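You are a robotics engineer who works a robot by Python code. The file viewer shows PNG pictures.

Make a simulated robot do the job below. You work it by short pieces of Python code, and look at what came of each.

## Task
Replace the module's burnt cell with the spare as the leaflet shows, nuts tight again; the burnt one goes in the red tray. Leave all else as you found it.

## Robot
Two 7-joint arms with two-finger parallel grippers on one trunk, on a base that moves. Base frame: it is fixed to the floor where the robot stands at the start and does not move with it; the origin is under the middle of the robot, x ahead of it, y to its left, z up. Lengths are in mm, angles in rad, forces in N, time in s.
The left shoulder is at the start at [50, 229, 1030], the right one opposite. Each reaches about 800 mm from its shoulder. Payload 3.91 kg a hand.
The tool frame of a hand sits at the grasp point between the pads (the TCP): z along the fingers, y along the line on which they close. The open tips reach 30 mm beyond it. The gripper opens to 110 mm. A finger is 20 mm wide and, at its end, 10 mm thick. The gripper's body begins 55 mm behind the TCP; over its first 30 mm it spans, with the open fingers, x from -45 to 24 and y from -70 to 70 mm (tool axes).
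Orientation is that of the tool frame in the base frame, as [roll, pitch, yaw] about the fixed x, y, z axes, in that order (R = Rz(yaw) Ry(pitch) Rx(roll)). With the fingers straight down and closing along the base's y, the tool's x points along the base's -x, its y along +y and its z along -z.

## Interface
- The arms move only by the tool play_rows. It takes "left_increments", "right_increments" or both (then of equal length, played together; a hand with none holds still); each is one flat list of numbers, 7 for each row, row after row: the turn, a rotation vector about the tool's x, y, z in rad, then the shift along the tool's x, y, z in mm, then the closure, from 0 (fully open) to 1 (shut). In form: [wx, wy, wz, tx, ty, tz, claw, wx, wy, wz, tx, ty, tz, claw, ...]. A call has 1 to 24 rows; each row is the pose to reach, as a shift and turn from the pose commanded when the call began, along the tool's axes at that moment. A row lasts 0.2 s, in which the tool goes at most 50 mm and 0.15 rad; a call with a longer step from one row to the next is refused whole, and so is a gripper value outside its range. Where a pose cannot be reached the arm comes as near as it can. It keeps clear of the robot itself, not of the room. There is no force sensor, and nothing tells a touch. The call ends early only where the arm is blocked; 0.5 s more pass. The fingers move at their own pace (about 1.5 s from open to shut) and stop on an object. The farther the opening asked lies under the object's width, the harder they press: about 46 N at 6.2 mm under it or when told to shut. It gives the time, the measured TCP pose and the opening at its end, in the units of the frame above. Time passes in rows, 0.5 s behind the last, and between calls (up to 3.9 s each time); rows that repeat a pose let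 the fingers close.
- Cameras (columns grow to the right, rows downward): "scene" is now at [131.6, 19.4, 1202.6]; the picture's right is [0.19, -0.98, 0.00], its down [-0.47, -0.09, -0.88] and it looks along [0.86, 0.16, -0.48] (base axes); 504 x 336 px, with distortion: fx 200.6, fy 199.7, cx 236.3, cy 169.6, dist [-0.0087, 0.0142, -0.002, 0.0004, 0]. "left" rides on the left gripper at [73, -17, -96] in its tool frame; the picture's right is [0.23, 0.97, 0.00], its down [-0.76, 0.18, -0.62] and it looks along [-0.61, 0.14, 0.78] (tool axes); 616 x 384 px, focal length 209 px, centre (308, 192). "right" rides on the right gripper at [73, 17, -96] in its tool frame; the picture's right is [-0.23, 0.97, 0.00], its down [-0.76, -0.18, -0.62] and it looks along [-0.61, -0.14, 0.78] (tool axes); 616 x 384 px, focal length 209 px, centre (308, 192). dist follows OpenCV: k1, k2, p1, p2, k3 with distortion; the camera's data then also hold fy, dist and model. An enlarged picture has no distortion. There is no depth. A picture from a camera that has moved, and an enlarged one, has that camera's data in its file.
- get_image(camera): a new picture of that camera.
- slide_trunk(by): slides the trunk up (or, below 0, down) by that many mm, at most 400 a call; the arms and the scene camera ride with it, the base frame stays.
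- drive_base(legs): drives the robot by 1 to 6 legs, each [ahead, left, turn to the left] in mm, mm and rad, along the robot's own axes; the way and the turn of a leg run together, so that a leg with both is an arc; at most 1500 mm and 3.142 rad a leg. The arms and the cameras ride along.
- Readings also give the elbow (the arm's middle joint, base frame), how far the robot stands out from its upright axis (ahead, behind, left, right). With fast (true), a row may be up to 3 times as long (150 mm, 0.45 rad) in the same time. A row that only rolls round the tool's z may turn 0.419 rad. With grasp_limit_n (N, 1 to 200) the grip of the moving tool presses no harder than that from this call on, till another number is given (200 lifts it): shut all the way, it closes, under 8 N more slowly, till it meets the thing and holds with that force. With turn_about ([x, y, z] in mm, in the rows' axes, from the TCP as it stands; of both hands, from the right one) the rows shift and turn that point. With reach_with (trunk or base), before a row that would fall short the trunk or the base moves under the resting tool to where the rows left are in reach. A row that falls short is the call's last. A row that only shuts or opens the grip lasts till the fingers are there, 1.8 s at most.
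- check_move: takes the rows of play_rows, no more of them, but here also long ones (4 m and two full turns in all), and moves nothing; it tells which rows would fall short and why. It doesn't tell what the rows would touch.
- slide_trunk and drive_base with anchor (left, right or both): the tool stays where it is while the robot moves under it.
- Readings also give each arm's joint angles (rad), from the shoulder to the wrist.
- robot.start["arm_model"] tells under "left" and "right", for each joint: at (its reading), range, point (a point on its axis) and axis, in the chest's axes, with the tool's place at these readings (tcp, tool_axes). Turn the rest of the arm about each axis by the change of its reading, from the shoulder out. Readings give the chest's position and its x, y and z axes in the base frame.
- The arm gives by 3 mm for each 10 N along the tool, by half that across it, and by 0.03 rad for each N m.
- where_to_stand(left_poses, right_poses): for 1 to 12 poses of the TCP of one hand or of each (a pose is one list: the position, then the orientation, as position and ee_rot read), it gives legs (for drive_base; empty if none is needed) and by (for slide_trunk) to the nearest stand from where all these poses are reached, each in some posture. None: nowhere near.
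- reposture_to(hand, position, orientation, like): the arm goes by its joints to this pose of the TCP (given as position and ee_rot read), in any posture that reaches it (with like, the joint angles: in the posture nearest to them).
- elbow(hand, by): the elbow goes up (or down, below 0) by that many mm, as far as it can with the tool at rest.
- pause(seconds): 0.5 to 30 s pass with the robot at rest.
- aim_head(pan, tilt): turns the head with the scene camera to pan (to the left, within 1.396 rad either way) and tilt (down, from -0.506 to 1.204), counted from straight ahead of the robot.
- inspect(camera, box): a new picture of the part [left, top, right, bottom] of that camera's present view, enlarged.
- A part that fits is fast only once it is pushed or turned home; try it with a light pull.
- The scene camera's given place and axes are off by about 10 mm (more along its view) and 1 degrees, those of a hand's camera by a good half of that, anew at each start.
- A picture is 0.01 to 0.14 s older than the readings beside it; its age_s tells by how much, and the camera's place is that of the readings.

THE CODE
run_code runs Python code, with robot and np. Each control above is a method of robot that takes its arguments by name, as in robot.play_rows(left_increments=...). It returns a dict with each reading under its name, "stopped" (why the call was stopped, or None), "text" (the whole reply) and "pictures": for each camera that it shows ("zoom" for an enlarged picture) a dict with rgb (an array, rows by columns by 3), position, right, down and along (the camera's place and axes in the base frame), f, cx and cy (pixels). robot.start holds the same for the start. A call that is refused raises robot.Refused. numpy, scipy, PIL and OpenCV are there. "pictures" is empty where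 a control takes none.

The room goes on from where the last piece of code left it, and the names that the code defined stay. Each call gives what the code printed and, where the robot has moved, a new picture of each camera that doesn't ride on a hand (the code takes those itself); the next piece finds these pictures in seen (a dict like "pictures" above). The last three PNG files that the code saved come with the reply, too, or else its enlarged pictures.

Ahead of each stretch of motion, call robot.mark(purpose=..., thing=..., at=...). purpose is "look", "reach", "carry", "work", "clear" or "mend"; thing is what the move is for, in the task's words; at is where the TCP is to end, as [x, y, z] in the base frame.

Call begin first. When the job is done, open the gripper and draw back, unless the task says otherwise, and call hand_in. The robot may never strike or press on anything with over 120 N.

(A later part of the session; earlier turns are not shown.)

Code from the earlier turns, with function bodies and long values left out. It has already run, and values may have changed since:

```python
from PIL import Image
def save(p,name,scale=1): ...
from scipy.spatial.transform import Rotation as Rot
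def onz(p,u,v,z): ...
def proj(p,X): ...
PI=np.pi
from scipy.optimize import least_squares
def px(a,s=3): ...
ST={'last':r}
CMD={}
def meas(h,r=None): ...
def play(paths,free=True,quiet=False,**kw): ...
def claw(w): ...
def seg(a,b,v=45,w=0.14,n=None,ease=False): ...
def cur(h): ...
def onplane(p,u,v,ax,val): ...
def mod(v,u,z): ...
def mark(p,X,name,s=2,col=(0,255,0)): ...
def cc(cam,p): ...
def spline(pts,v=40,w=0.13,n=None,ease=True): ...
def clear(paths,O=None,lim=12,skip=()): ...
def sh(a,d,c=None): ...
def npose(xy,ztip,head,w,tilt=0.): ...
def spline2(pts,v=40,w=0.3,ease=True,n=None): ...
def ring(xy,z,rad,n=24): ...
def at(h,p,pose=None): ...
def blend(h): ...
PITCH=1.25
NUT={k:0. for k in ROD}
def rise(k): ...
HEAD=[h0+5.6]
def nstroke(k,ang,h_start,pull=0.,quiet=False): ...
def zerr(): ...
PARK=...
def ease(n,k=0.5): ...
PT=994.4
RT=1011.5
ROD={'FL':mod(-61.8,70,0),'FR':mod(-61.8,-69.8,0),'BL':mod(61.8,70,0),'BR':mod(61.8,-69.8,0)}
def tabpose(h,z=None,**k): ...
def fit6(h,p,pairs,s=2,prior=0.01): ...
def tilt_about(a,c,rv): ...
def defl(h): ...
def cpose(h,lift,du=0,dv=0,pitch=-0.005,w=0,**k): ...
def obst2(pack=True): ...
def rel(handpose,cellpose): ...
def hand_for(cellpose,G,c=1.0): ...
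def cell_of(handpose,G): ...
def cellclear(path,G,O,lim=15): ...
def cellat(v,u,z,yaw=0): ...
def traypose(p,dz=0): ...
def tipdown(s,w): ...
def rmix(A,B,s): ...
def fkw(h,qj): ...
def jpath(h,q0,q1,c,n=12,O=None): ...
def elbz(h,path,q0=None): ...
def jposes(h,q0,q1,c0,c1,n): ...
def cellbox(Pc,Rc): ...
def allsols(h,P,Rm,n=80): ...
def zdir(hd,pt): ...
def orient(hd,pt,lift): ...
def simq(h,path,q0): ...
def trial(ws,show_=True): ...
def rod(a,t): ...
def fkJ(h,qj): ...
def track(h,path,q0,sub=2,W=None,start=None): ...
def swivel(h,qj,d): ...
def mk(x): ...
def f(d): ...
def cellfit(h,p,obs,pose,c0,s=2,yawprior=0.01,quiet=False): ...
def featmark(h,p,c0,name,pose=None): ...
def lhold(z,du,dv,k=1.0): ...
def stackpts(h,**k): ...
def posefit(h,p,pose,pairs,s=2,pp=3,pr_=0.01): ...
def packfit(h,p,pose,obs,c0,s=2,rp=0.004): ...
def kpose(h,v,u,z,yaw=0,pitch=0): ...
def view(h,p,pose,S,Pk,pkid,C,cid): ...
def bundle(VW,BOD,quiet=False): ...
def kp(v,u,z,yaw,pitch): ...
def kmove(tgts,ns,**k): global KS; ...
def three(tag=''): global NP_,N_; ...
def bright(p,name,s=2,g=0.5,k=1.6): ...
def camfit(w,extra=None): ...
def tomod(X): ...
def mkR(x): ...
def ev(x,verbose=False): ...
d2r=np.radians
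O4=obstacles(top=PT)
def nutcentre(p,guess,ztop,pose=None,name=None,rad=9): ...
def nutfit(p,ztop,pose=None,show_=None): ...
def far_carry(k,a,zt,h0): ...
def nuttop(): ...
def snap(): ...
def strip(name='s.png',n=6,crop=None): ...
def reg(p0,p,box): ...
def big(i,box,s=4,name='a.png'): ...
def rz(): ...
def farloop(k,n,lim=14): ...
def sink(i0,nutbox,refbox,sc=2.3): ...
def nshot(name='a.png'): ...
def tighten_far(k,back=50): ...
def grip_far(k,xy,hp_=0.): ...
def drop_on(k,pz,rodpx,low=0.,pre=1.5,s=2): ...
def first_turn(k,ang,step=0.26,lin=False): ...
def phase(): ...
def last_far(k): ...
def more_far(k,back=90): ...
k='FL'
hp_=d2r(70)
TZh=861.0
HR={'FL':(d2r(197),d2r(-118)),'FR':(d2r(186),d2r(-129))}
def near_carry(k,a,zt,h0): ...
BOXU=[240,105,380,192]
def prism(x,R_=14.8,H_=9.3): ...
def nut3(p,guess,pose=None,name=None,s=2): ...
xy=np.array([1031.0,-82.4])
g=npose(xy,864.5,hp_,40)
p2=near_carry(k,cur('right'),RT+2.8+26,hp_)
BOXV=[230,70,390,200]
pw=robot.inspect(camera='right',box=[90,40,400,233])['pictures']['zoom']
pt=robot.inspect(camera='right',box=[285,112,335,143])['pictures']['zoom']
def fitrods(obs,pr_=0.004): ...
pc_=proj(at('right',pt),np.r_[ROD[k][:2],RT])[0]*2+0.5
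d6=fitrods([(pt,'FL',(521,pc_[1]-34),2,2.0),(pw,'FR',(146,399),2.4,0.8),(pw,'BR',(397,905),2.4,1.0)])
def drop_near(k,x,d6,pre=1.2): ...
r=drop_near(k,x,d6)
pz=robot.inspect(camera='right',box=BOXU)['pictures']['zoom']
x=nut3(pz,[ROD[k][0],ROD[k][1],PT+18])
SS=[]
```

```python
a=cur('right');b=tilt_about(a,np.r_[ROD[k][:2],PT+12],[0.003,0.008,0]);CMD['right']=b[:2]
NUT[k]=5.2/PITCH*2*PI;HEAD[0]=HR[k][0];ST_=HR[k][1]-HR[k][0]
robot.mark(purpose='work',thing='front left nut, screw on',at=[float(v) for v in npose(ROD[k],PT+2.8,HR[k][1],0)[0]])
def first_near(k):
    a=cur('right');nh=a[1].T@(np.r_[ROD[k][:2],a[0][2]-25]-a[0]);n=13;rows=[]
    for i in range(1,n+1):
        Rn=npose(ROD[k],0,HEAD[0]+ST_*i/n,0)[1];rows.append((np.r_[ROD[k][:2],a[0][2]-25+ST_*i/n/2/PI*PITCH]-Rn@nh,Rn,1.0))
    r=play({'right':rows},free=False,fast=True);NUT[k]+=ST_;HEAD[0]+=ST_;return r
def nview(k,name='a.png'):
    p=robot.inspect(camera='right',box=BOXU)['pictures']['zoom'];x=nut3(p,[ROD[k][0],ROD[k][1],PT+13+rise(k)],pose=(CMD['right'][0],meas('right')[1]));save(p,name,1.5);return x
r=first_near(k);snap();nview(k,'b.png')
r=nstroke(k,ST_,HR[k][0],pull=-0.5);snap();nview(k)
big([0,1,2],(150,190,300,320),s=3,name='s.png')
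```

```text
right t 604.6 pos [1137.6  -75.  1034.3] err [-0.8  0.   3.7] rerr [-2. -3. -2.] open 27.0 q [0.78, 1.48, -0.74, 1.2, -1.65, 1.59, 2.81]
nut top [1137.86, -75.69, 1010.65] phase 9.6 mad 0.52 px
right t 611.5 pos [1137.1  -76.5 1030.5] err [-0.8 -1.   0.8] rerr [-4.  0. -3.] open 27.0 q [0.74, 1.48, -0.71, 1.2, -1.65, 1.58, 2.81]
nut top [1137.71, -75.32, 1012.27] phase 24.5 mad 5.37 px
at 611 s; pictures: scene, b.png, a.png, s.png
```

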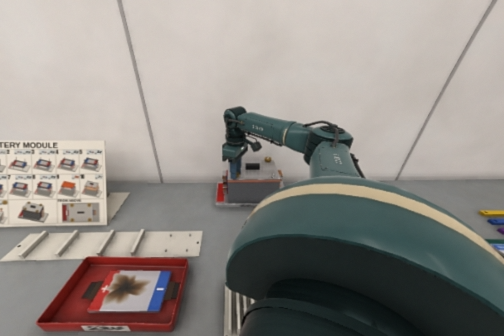

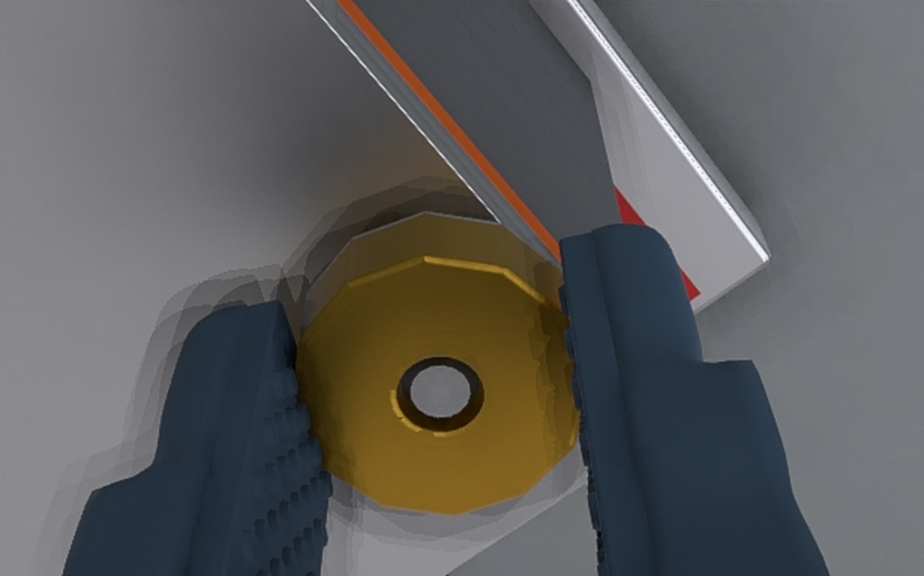

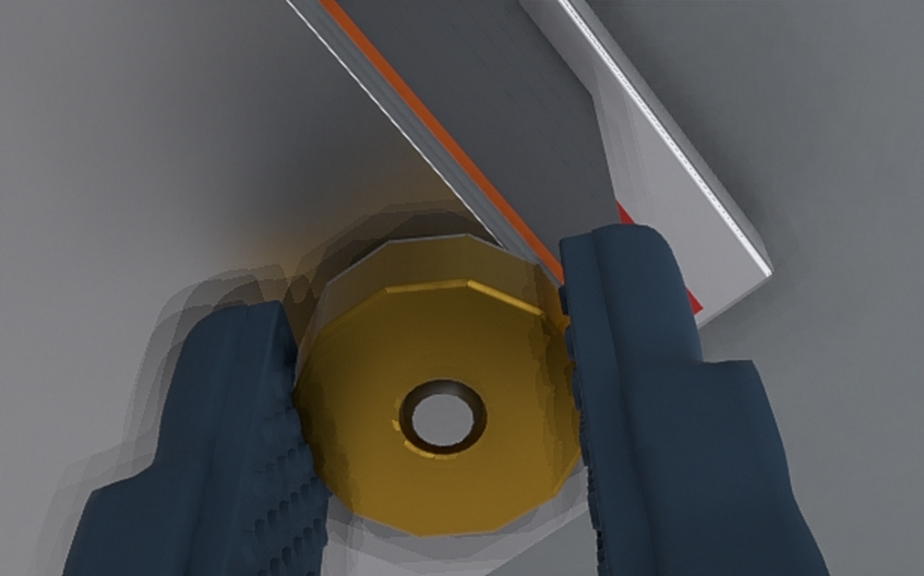

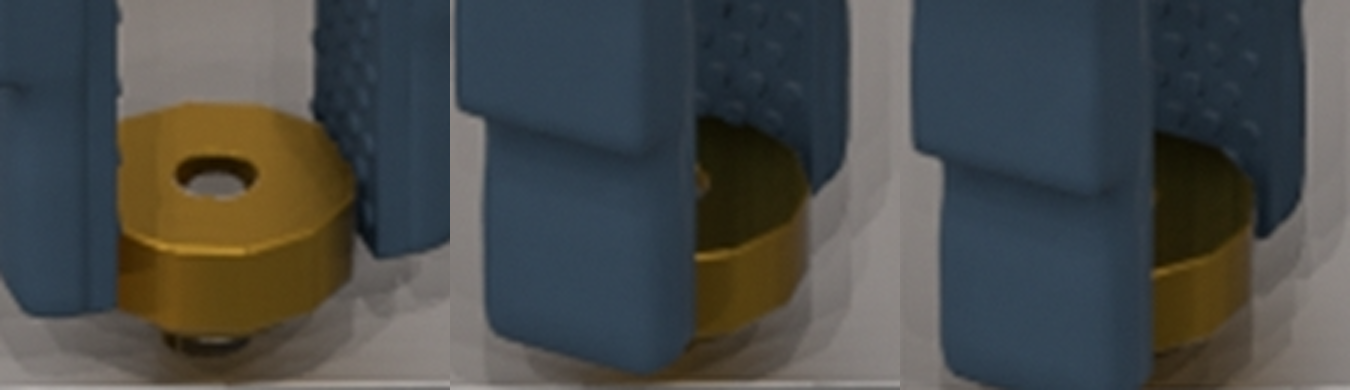

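```python
NUT[k]+=5.0
for i in range(3):
    r=nstroke(k,ST_,HR[k][0]);snap();x=nview(k)
    if rz()>9: break
print(rise(k));n_=len(SS);big([n_-3,n_-2,n_-1],(150,190,300,332),s=3,name='s.png')
```

```text
right t 618.4 pos [1137.9  -75.2 1030. ] err [ 0.   0.3 -0.1] rerr [ 1.  2. -2.] open 27.0 q [0.74, 1.47, -0.7, 1.19, -1.65, 1.58, 2.8]
nut top [1137.15, -76.05, 1012.37] phase 10.0 mad 4.94 px
right t 625.3 pos [1137.7  -75.5 1029.8] err [-0.2  0.   0.8] rerr [ 1.  1. -5.] open 27.0 q [0.65, 1.46, -0.6, 1.2, -1.67, 1.58, 2.81]
nut top [1137.38, -75.72, 1011.15] phase 24.4 mad 10.06 px
right t 632.2 pos [1138.1  -75.  1027.4] err [ 0.2  0.5 -0.5] rerr [-2. -5. 23.] open 27.4 q [0.61, 1.46, -0.55, 1.2, -1.68, 1.59, 2.79]
nut top [1137.32, -76.22, 1009.71] phase 13.7 mad 4.93 px
0.7259683943243446
at 632 s; pictures: scene, a.png, s.png
```

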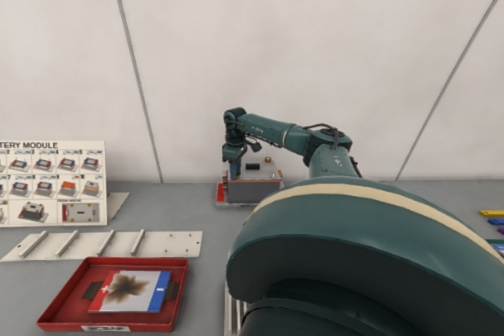

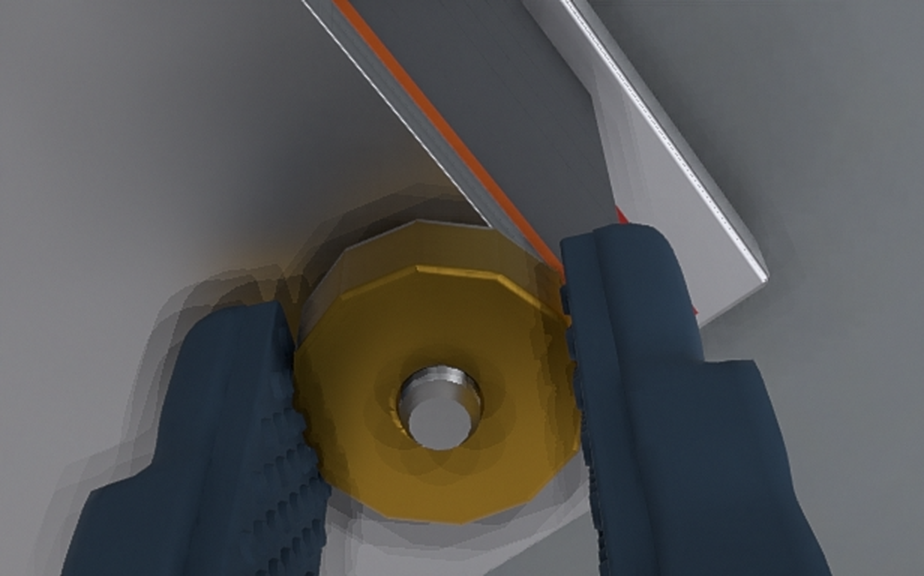

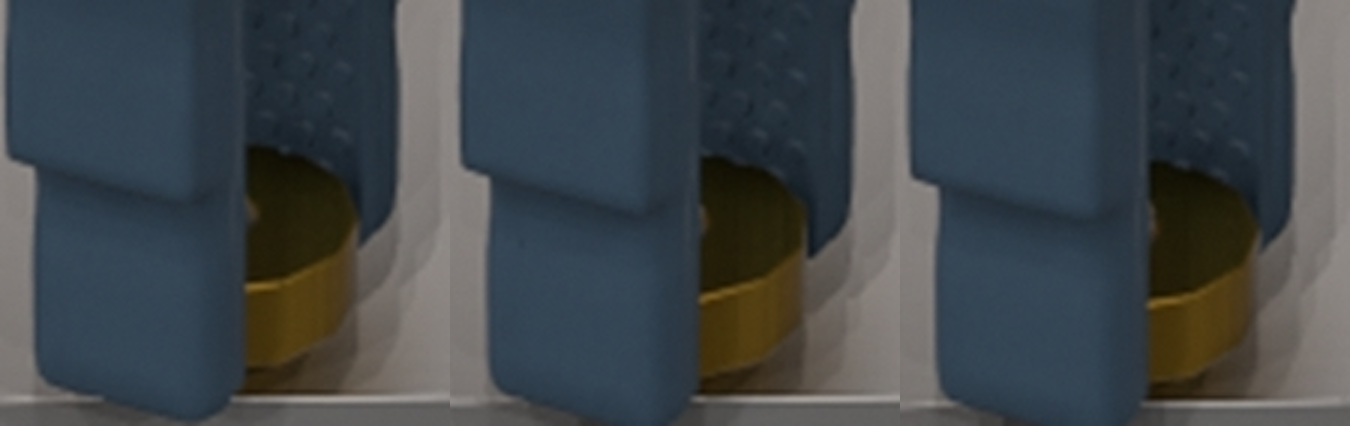

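```python
def more_near(k,back=90):
    z=PT+2.8+0.7;h1=HEAD[0];h0=h1+d2r(back);hm=h1+d2r(20);n=int(np.ceil(back/23))
    rows=[npose(ROD[k],z,h1,39)]+[npose(ROD[k],z,h1+(h0-h1)*i/n,39) for i in range(1,n+1)]+[npose(ROD[k],z,h0,35),npose(ROD[k],z,h0,0)]+[npose(ROD[k],z,h0+(hm-h0)*s_,0) for s_ in ease(n+2)]
    play({'right':rows},free=False,fast=True);p1_=nview(k,'b.png')[3]
    play({'right':[npose(ROD[k],z,hm+(h1-hm)*s_,0) for s_ in ease(3)]},free=False);p2_=nview(k)[3]
    print('nut moved %.1f deg of 20'%((np.degrees(p1_-p2_)+5)%30-5))
more_near(k)
```

```text
right t 635.9 pos [1137.3  -76.3 1028.1] err [-0.6 -0.8  0.2] rerr [ 1. -1. -2.] open 28.8 q [0.6, 1.46, -0.55, 1.2, -1.68, 1.59, 2.45]
nut top [1137.67, -75.3, 1009.67] phase 12.9 mad 4.84 px
right t 636.9 pos [1137.1  -75.8 1028.2] err [-0.8 -0.3  0.3] rerr [ 3.  1. 24.] open 27.1 q [0.6, 1.46, -0.54, 1.2, -1.68, 1.59, 2.78]
nut top [1137.41, -75.62, 1009.76] phase 13.0 mad 4.62 px
nut moved -0.1 deg of 20
at 637 s; pictures: scene, b.png, a.png
```

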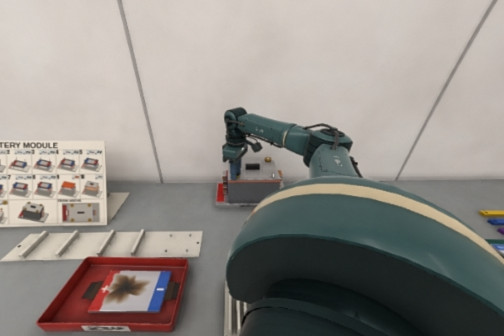

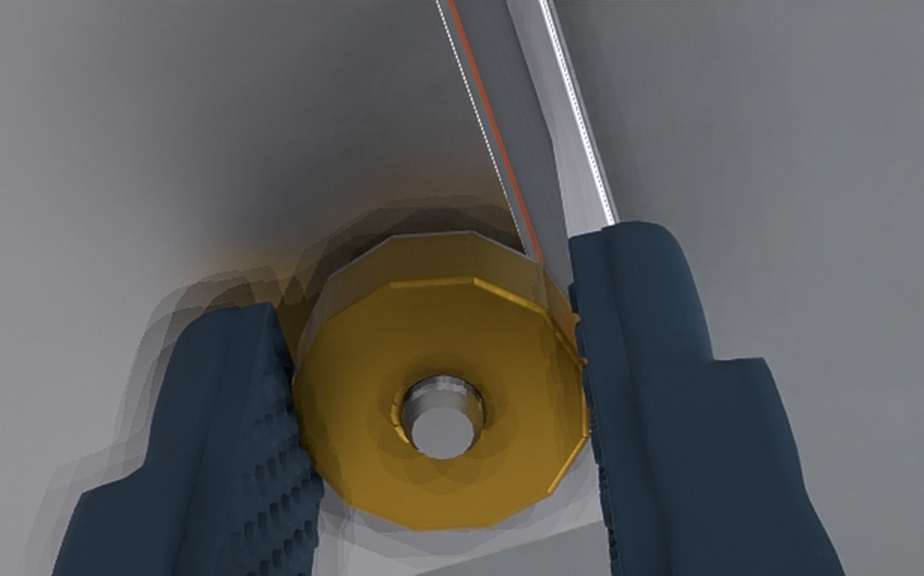

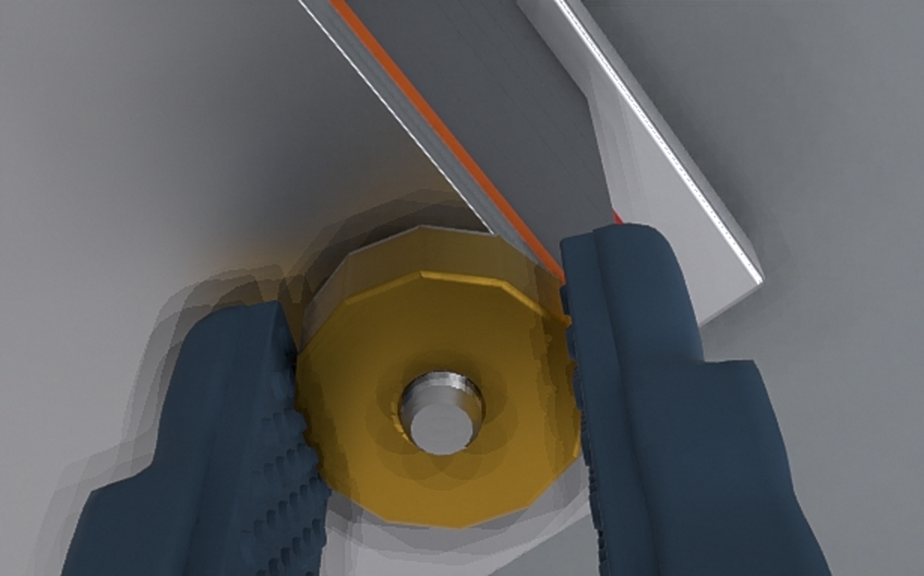

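```python
O4['nutFL']=(np.r_[ROD['FL'][:2],PT+6.5],0,np.array([13,13,6.5]))
a=cur('right');k='FR';o_=sh(a,[0,0,0],claw(42));hp_=d2r(70);h0=HEAD[0]
g1=npose(PARK[k],884,hp_,44)
p1=[o_]+spline2([o_,npose(ROD['FL']+[-2,0,0],1020,h0,42),npose(ROD['FL']+[-50,-45,0],1032,d2r(-62),44),npose([1040,-190],1000,d2r(10),44),npose(PARK[k]+[0,0,0],935,d2r(60),44),g1],v=32,w=0.27)
Q=track('right',p1,ST['last']['right_joint angles'],sub=4);print(len(p1),Q[:,7].round(),Q[:,8].max(),Q[-1].round(2).tolist());res=clear({'right':p1},O4,lim=25)
p2=near_carry(k,sh(g1,[0,0,-20],1.0),RT+2.8+32,hp_)
p3=[npose(ROD[k],PT+2.8,h_,40) for h_ in np.r_[np.linspace(*HR[k],14),np.linspace(*HR[k][::-1],14)]]
Q2=track('right',p2+p3*6,Q[-1,:7],start=g1,sub=4);print(len(p2),Q2[:,7].min(),Q2[:,8].max(),Q2[:,:7].min(0).round(2).tolist(),Q2[:,:7].max(0).round(2).tolist());res2=clear({'right':p2+p3},O4,lim=25)
assert Q[:,7].min()>1050 and Q[:,8].max()<0.003 and min(v[0] for kk,v in res.items() if v[1]>0)>8
robot.mark(purpose='clear',thing='front left nut',at=[float(v) for v in p1[3][0]])
r=play({'right':p1[:1]},free=False,quiet=True)
robot.mark(purpose='reach',thing='front right nut',at=[float(v) for v in npose(PARK[k],TZh+2.8,hp_,0)[0]])
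r=play({'right':p1[1:]},fast=True,free=False)
pz=robot.inspect(camera='right',box=BOXU)['pictures']['zoom'];x=nut3(pz,[PARK[k][0],PARK[k][1],874],name='a.png',s=1.5)
```

```text
17 [1213. 1216. 1221. 1235. 1264. 1294. 1313. 1328. 1337. 1342. 1342. 1338. 1332. 1324. 1316. 1308. 1301.] 1.3293990544892489e-06 [0.81, 1.91, -1.57, 1.66, -1.34, 0.84, -0.51, 1300.87, 0.0]
clearance {('right', 'fingers', 'stack'): (3.5, 0), ('right', 'fingers', 'rodFL'): (15.1, 1), ('right', 'fingers', 'nutFL'): (3.5, 0), ('right', 'body', 'stack'): (19.7, 16), ('right', 'fingers', 'table'): (21.5, 16)}
13 1276.9707503962845 9.007673123868149e-07 [0.68, 1.79, -1.58, 1.21, -1.39, 0.82, -2.78] [0.96, 2.08, -1.09, 1.73, -1.24, 1.5, 2.7]
clearance {('right', 'fingers', 'table'): (15.0, 0), ('right', 'body', 'stack'): (19.7, 0), ('right', 'fingers', 'stack'): (2.8, 40), ('right', 'fingers', 'rodFR'): (14.4, 15)}
right t 641.2 pos [1027.6 -214.4  913.4] err [-2.4  0.6 -0.6] rerr [ 1.  1. -1.] open 43.6 q [0.8, 1.91, -1.57, 1.67, -1.34, 0.83, -0.5]
nut top [1033.51, -209.11, 875.63] phase 3.4 mad 0.35 px
at 641 s; pictures: scene, a.png
```

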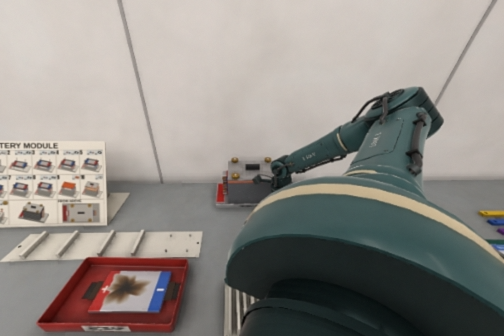

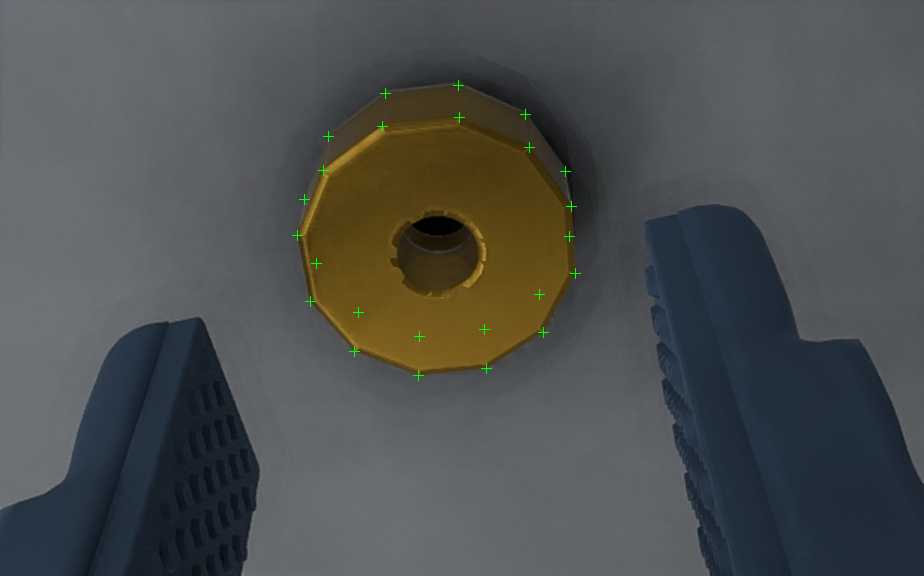

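```python
xy=np.array([1033.3,-209.4]);g=npose(xy,864.5,hp_,40)
r=play({'right':spline([cur('right'),npose(xy,877,hp_,42),g],v=12)+[sh(g,[0,0,0],1.0)]},free=False)
pz=robot.inspect(camera='right',box=BOXU)['pictures']['zoom'];x=nut3(pz,[xy[0],xy[1],875],name='b.png',s=1.5)
assert 25.5<r['right_opening']<30
p2=near_carry(k,cur('right'),RT+2.8+33,hp_);clear({'right':p2},O4,lim=20)
robot.mark(purpose='carry',thing='front right nut',at=[float(v) for v in npose(ROD[k],PT+8,HR[k][0],0)[0]])
r=play({'right':p2},fast=True,free=False)
pz=robot.inspect(camera='right',box=BOXV)['pictures']['zoom'];x=nut3(pz,[ROD[k][0],ROD[k][1],RT+33+13])
pw=robot.inspect(camera='right',box=[220,50,530,243])['pictures']['zoom']
mark(at('right',pw),np.r_[prism(x)[:12],[np.r_[ROD[j][:2],RT] for j in ROD]],'r.png',2.4)
pt=robot.inspect(camera='right',box=[285,108,335,139])['pictures']['zoom']
mark(at('right',pt),np.r_[ring(ROD[k],RT,3,12),ring(ROD[k],PT,4,12),[np.r_[ROD[k][:2],RT]]],'a.png',2)
```

```text
right t 642.7 pos [1030.9 -208.8  893.8] err [-2.4  0.6 -0.7] rerr [ 1.  2. -5.] open 27.0 q [0.79, 1.85, -1.59, 1.62, -1.34, 0.8, -0.49]
nut top [1033.21, -210.11, 875.81] phase 2.6 mad 0.58 px
clearance {('right', 'fingers', 'table'): (15.5, 0), ('right', 'body', 'stack'): (16.5, 0)}
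right t 645.7 pos [1134.7 -214.7 1077.8] err [-0.5  0.6  0.5] rerr [ 5.  3. -3.] open 26.9 q [0.95, 1.82, -1.1, 1.22, -1.38, 1.5, -2.77]
nut top [1135.72, -214.99, 1058.87] phase 28.1 mad 0.61 px
at 646 s; pictures: scene, b.png, r.png, a.png
```

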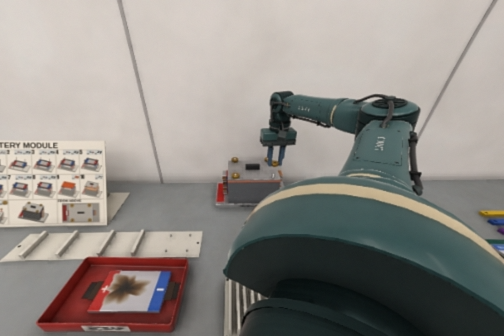

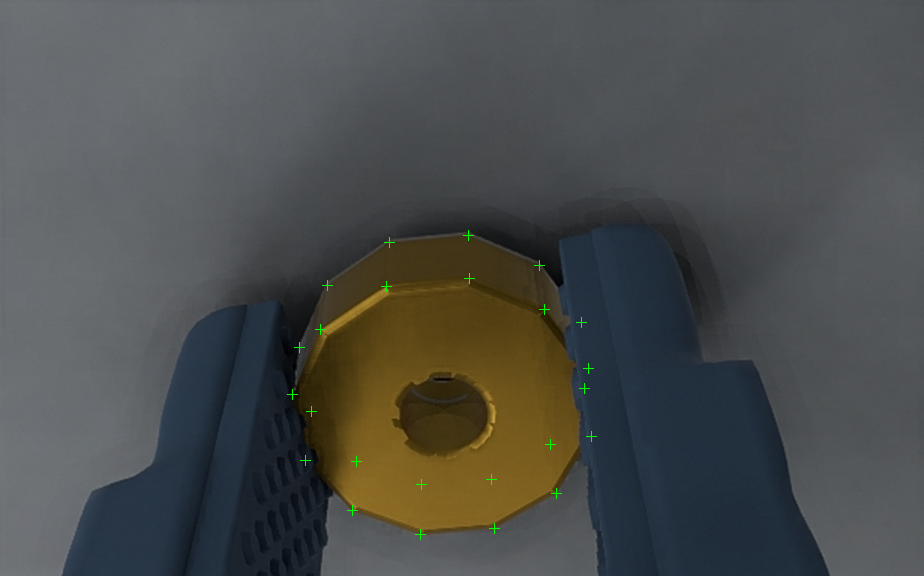

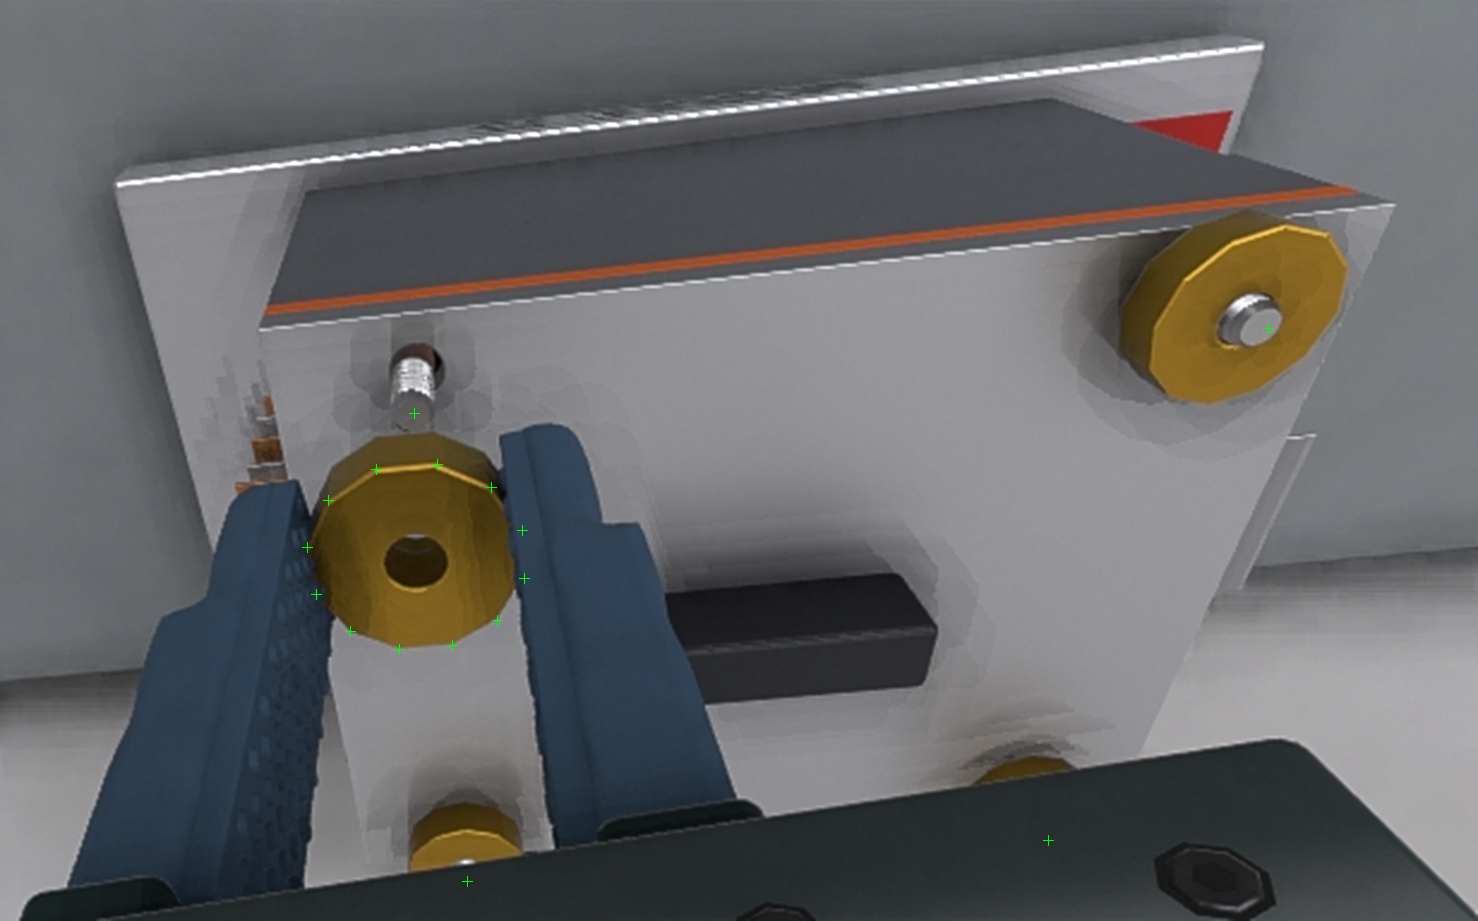

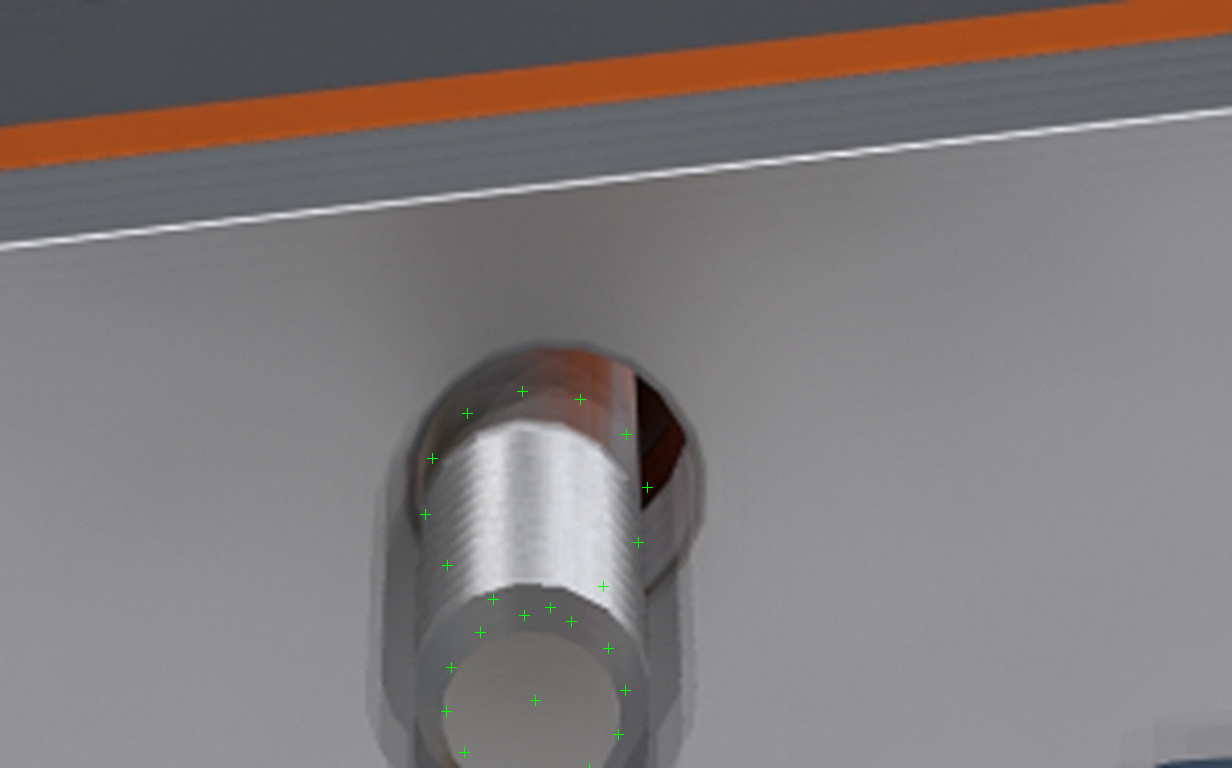

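```python
Xr=onz(at('right',pt),*px((531,716),2),RT-0.6);d6=np.r_[ROD[k][:2]-Xr[:2],0.6,0,0,0];print(d6)
r=drop_near(k,x,d6,pre=0.0)
pz=robot.inspect(camera='right',box=BOXU)['pictures']['zoom'];x=nut3(pz,[ROD[k][0],ROD[k][1],PT+18]);mark(at('right',pz),np.r_[prism(x)[:12],ring(ROD[k],RT,3,8)],'a.png',1.5)
SB=[256,152,296,180];SS=[];snap();save(SS[0],'s.png',2)
```

```text
[-0.8  0.2  0.6  0.   0.   0. ]
nut in hand [-0.58, 0.26, 18.43] shift [ 0.2 -0.6]
right t 647.7 pos [1134.2 -216.  1045.7] err [-0.4 -0.4 14.7] rerr [ 10. -13.  -5.] open 27.0 q [0.92, 1.82, -1.2, 1.22, -1.34, 1.37, -2.78]
nut top [1135.2, -215.29, 1012.85] phase 28.3 mad 0.57 px
at 648 s; pictures: scene, a.png, s.png
```

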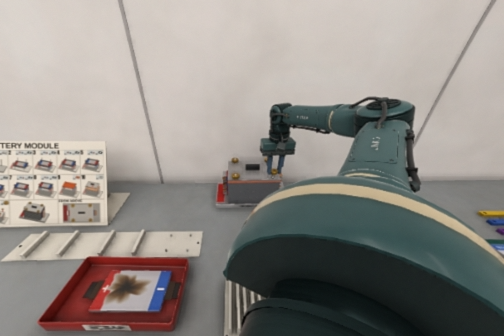

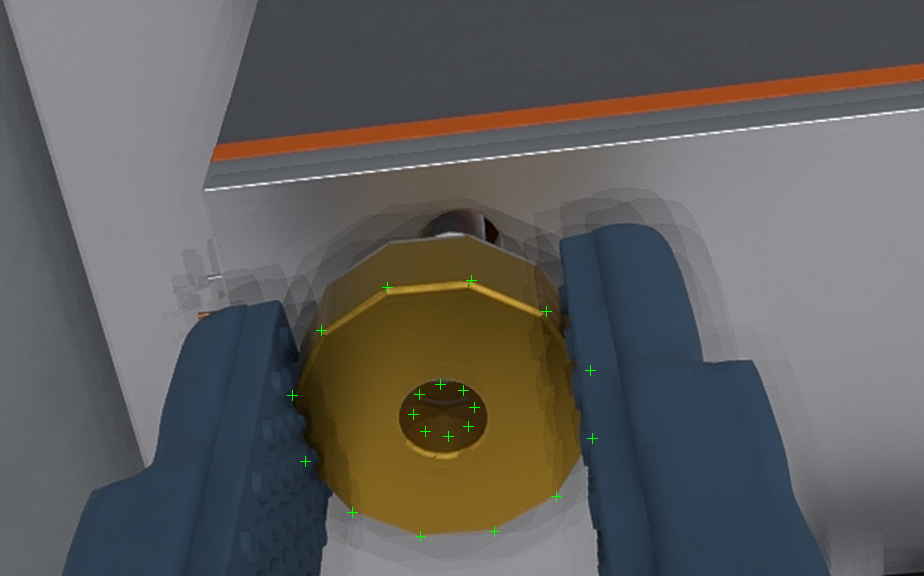

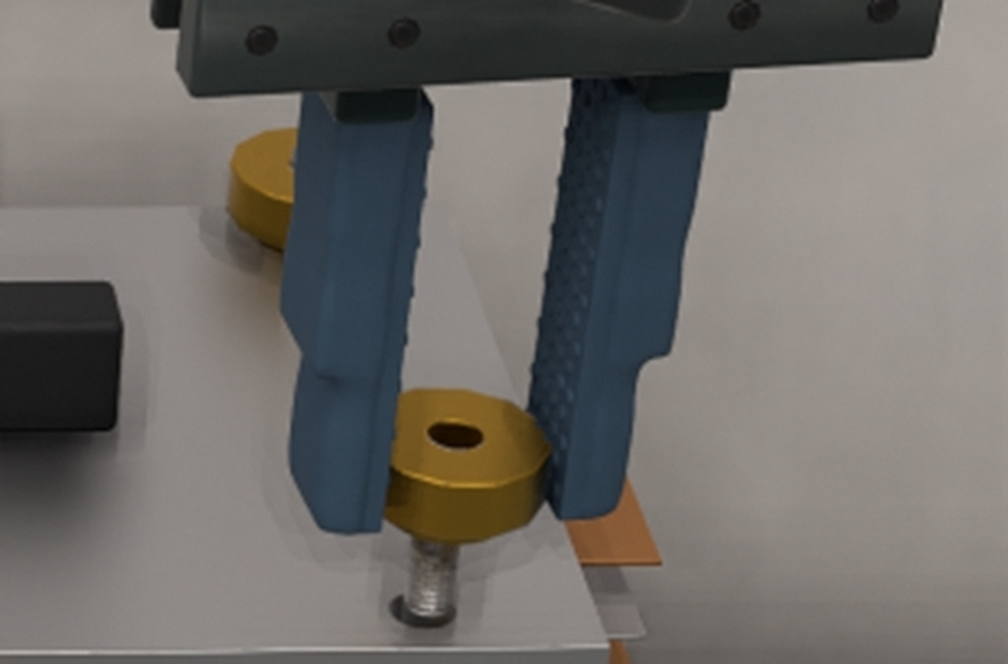

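```python
Pm=(CMD['right'][0]+[-0.4,-0.4,14.7],meas('right')[1])
pt2=robot.inspect(camera='right',box=[285,120,335,151])['pictures']['zoom']
xx=nut3(pz,[ROD[k][0],ROD[k][1],RT+13],pose=Pm)
mark(at('right',pt2,Pm),np.r_[ring(xx[:2],PT,4,16),ring(xx[:2],PT+2,4,16)],'a.png',2)
cs=cc('scene',SS[0])
Xn=onz(cs,*px((455,434),2),xx[2]);print('nut top by scene',Xn)
for b,z_ in(((429,606),PT+1),((435,548),PT+12)): print(onplane(cs,*px(b,2),0,ROD[k][0]))
print(onplane(cs,*px((455,434),2),0,ROD[k][0]))
mark(cs,np.array([[ROD[k][0],ROD[k][1]+dy,z_] for z_ in(PT,PT+6,PT+12,RT,RT+13) for dy in(-4,0,4)]),'s.png',2.5)
```

```text
nut top [1135.0, -215.42, 1027.78] phase 27.5 mad 0.67 px
nut top by scene [1132.6 -216.  1027.8]
[1135.2 -215.8  994.2]
[1135.2 -215.7 1005.1]
[1135.2 -216.7 1026.2]
at 648 s; pictures: a.png, s.png
```

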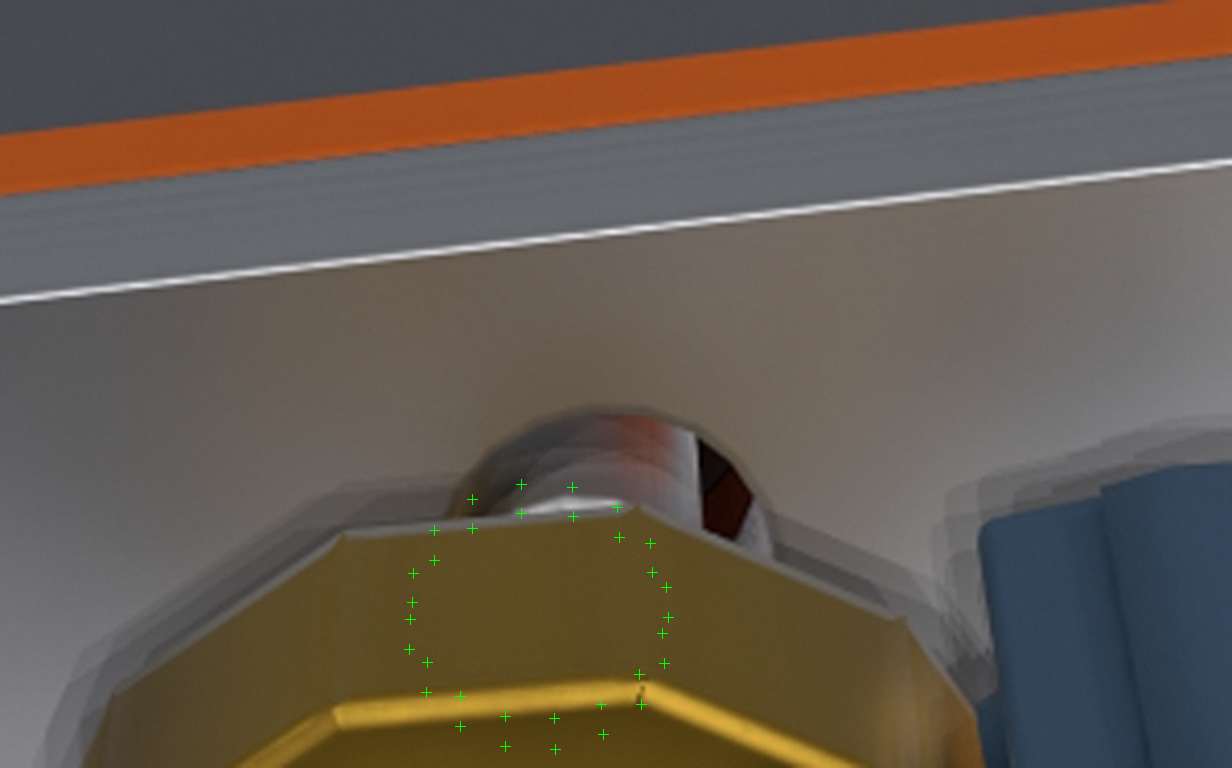

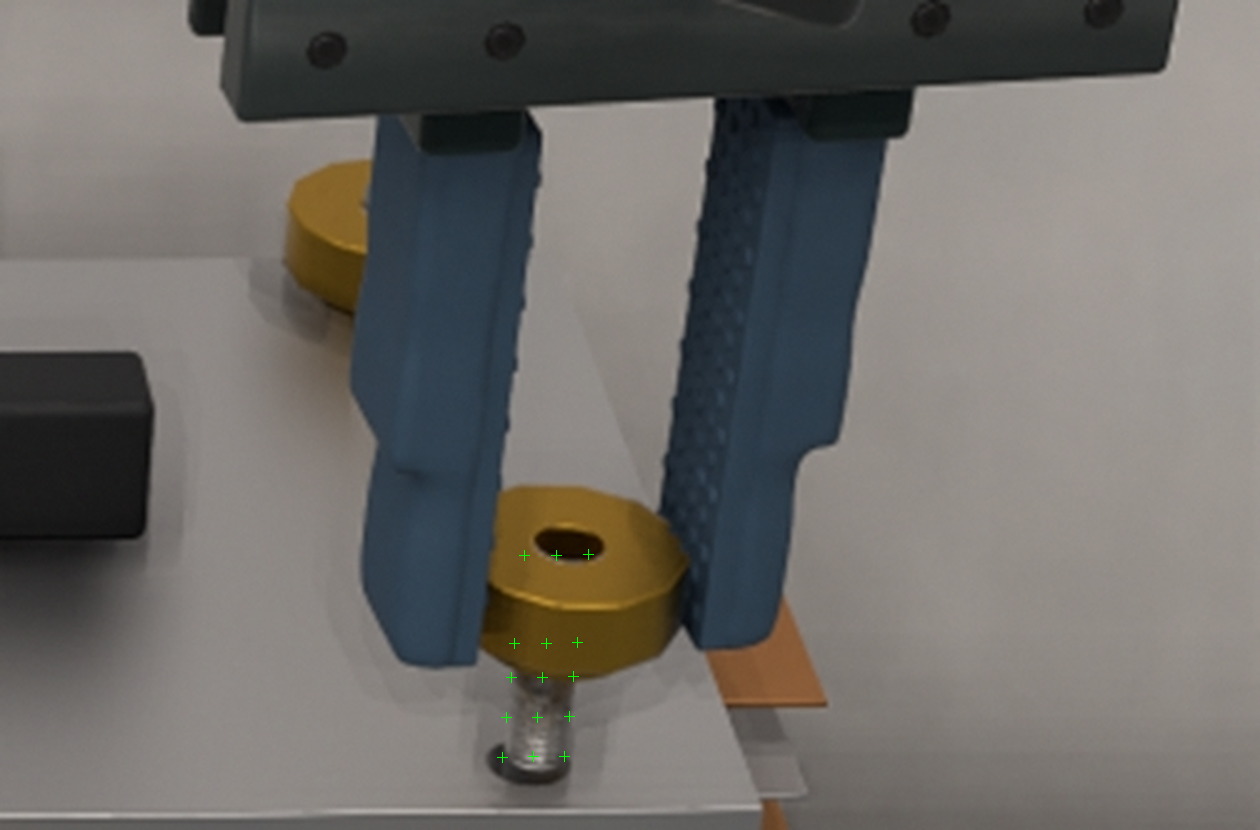

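```python
robot.mark(purpose='mend',thing='front right nut, centre on the rod',at=[float(v) for v in npose(ROD[k],PT+8,HR[k][0],0)[0]])
a=cur('right');b=sh(a,[0,0,16.5]);c_=sh(b,[0.1,1.1,0])
r=play({'right':seg(a,b,n=3)+[c_]},free=False)
def basecheck(name='a.png'):
    Pm=(CMD['right'][0],meas('right')[1])
    pz=robot.inspect(camera='right',box=BOXU)['pictures']['zoom'];pt2=robot.inspect(camera='right',box=[285,120,335,151])['pictures']['zoom']
    xx=nut3(pz,[ROD[k][0],ROD[k][1],CMD['right'][0][2]-18.4],pose=Pm);mark(at('right',pt2,Pm),ring(xx[:2],PT+1.5,4,24),name,2)
basecheck()
```

```text
right t 649.0 pos [1135.3 -214.1 1046.3] err [ 0.6  0.4 -1.2] rerr [ 3.  0. -2.] open 27.0 q [0.92, 1.81, -1.17, 1.22, -1.35, 1.4, -2.77]
nut top [1135.33, -214.1, 1029.39] phase 28.1 mad 0.52 px
at 649 s; pictures: scene, a.png
```

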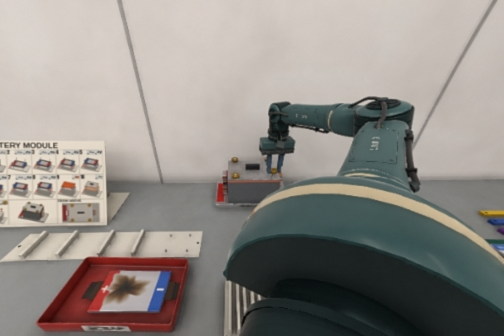

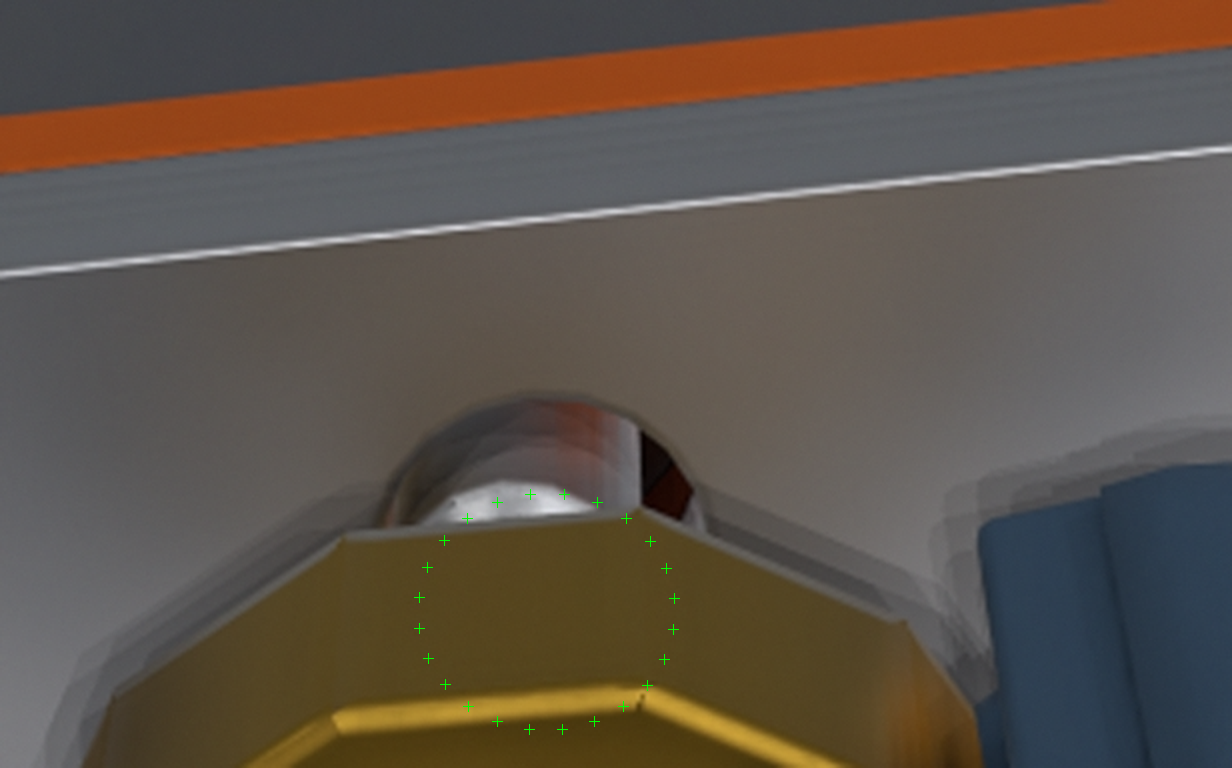

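```python
a=cur('right');b=sh(a,[-1.7,-0.95,0]);c_=sh(b,[0,0,-7])
r=play({'right':[b,b]+seg(b,c_,n=3)},free=False)
basecheck();snap();save(SS[-1],'s.png',2)
```

```text
right t 650.2 pos [1132.7 -215.7 1039.1] err [-0.3 -0.2 -1.4] rerr [ 3.  0. -2.] open 27.0 q [0.92, 1.82, -1.19, 1.23, -1.34, 1.38, -2.77]
nut top [1133.49, -215.02, 1022.58] phase 28.2 mad 5.01 px
at 650 s; pictures: scene, a.png, s.png
```

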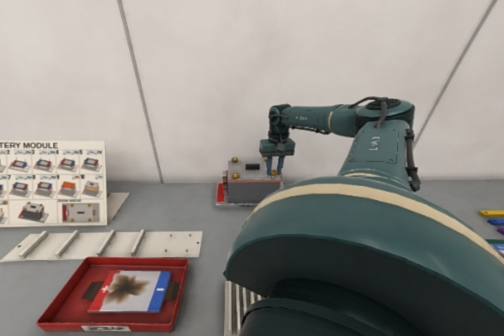

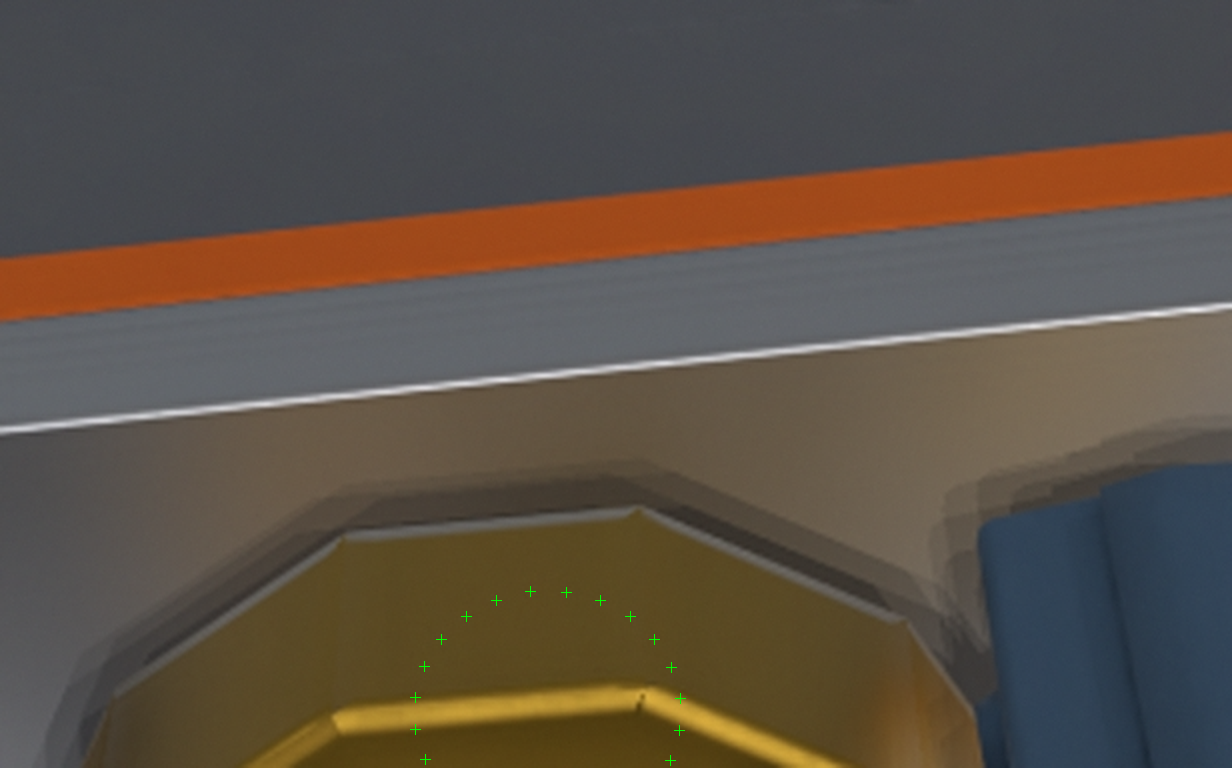

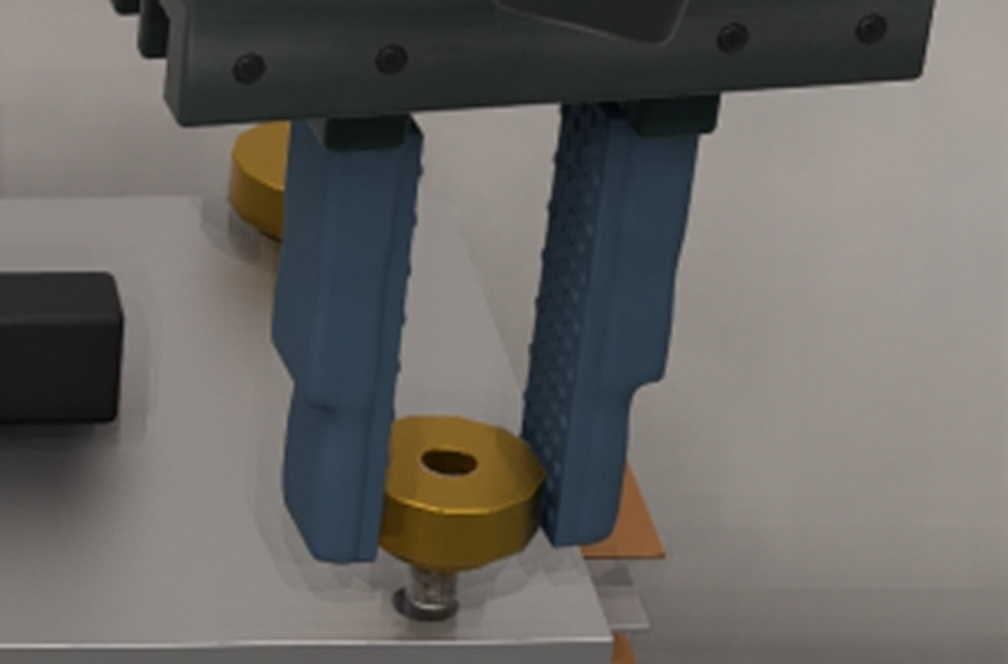

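```python
CMD['right']=(CMD['right'][0]+[1.7,-0.25,-2.8],CMD['right'][1])
a=cur('right');r=play({'right':seg(a,sh(a,[0,0,-7.5]),n=3)},free=False);nview(k,'b.png');snap()
assert zerr()<6.5
NUT[k]=5.4/PITCH*2*PI;HEAD[0]=HR[k][0];ST_=HR[k][1]-HR[k][0]
robot.mark(purpose='work',thing='front right nut, screw on',at=[float(v) for v in npose(ROD[k],PT+2.8,HR[k][1],0)[0]])
r=first_near(k);snap();nview(k,'c.png')
r=nstroke(k,ST_,HR[k][0],pull=-0.5);snap();nview(k)
Image.fromarray(np.hstack([np.array(Image.open(n_))[200:576,220:680] for n_ in('b.png','c.png','a.png')])).save('a.png')
n_=len(SS);big([n_-3,n_-2,n_-1],(150,190,300,332),s=3,name='s.png')
```

```text
right t 651.1 pos [1133.7 -214.8 1033.2] err [-1.   0.9  3. ] rerr [ 3. -4.  1.] open 27.0 q [0.91, 1.81, -1.21, 1.23, -1.33, 1.35, -2.77]
nut top [1135.11, -215.32, 1012.53] phase 28.6 mad 2.18 px
right t 654.3 pos [1134.6 -215.9 1032.8] err [-0.5  0.   3.7] rerr [  1.  -2. -11.] open 26.9 q [0.71, 1.83, -1.1, 1.23, -1.25, 1.29, 2.72]
nut top [1135.17, -215.46, 1011.53] phase 12.8 mad 0.47 px
right t 661.2 pos [1133.9 -216.7 1032.7] err [-1.3 -1.4  2.8] rerr [-2. -3. -3.] open 26.9 q [0.69, 1.83, -1.08, 1.23, -1.25, 1.29, 2.71]
nut top [1135.28, -214.84, 1010.94] phase 28.4 mad 0.56 px
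at 661 s; pictures: scene, c.png, a.png, s.png
```

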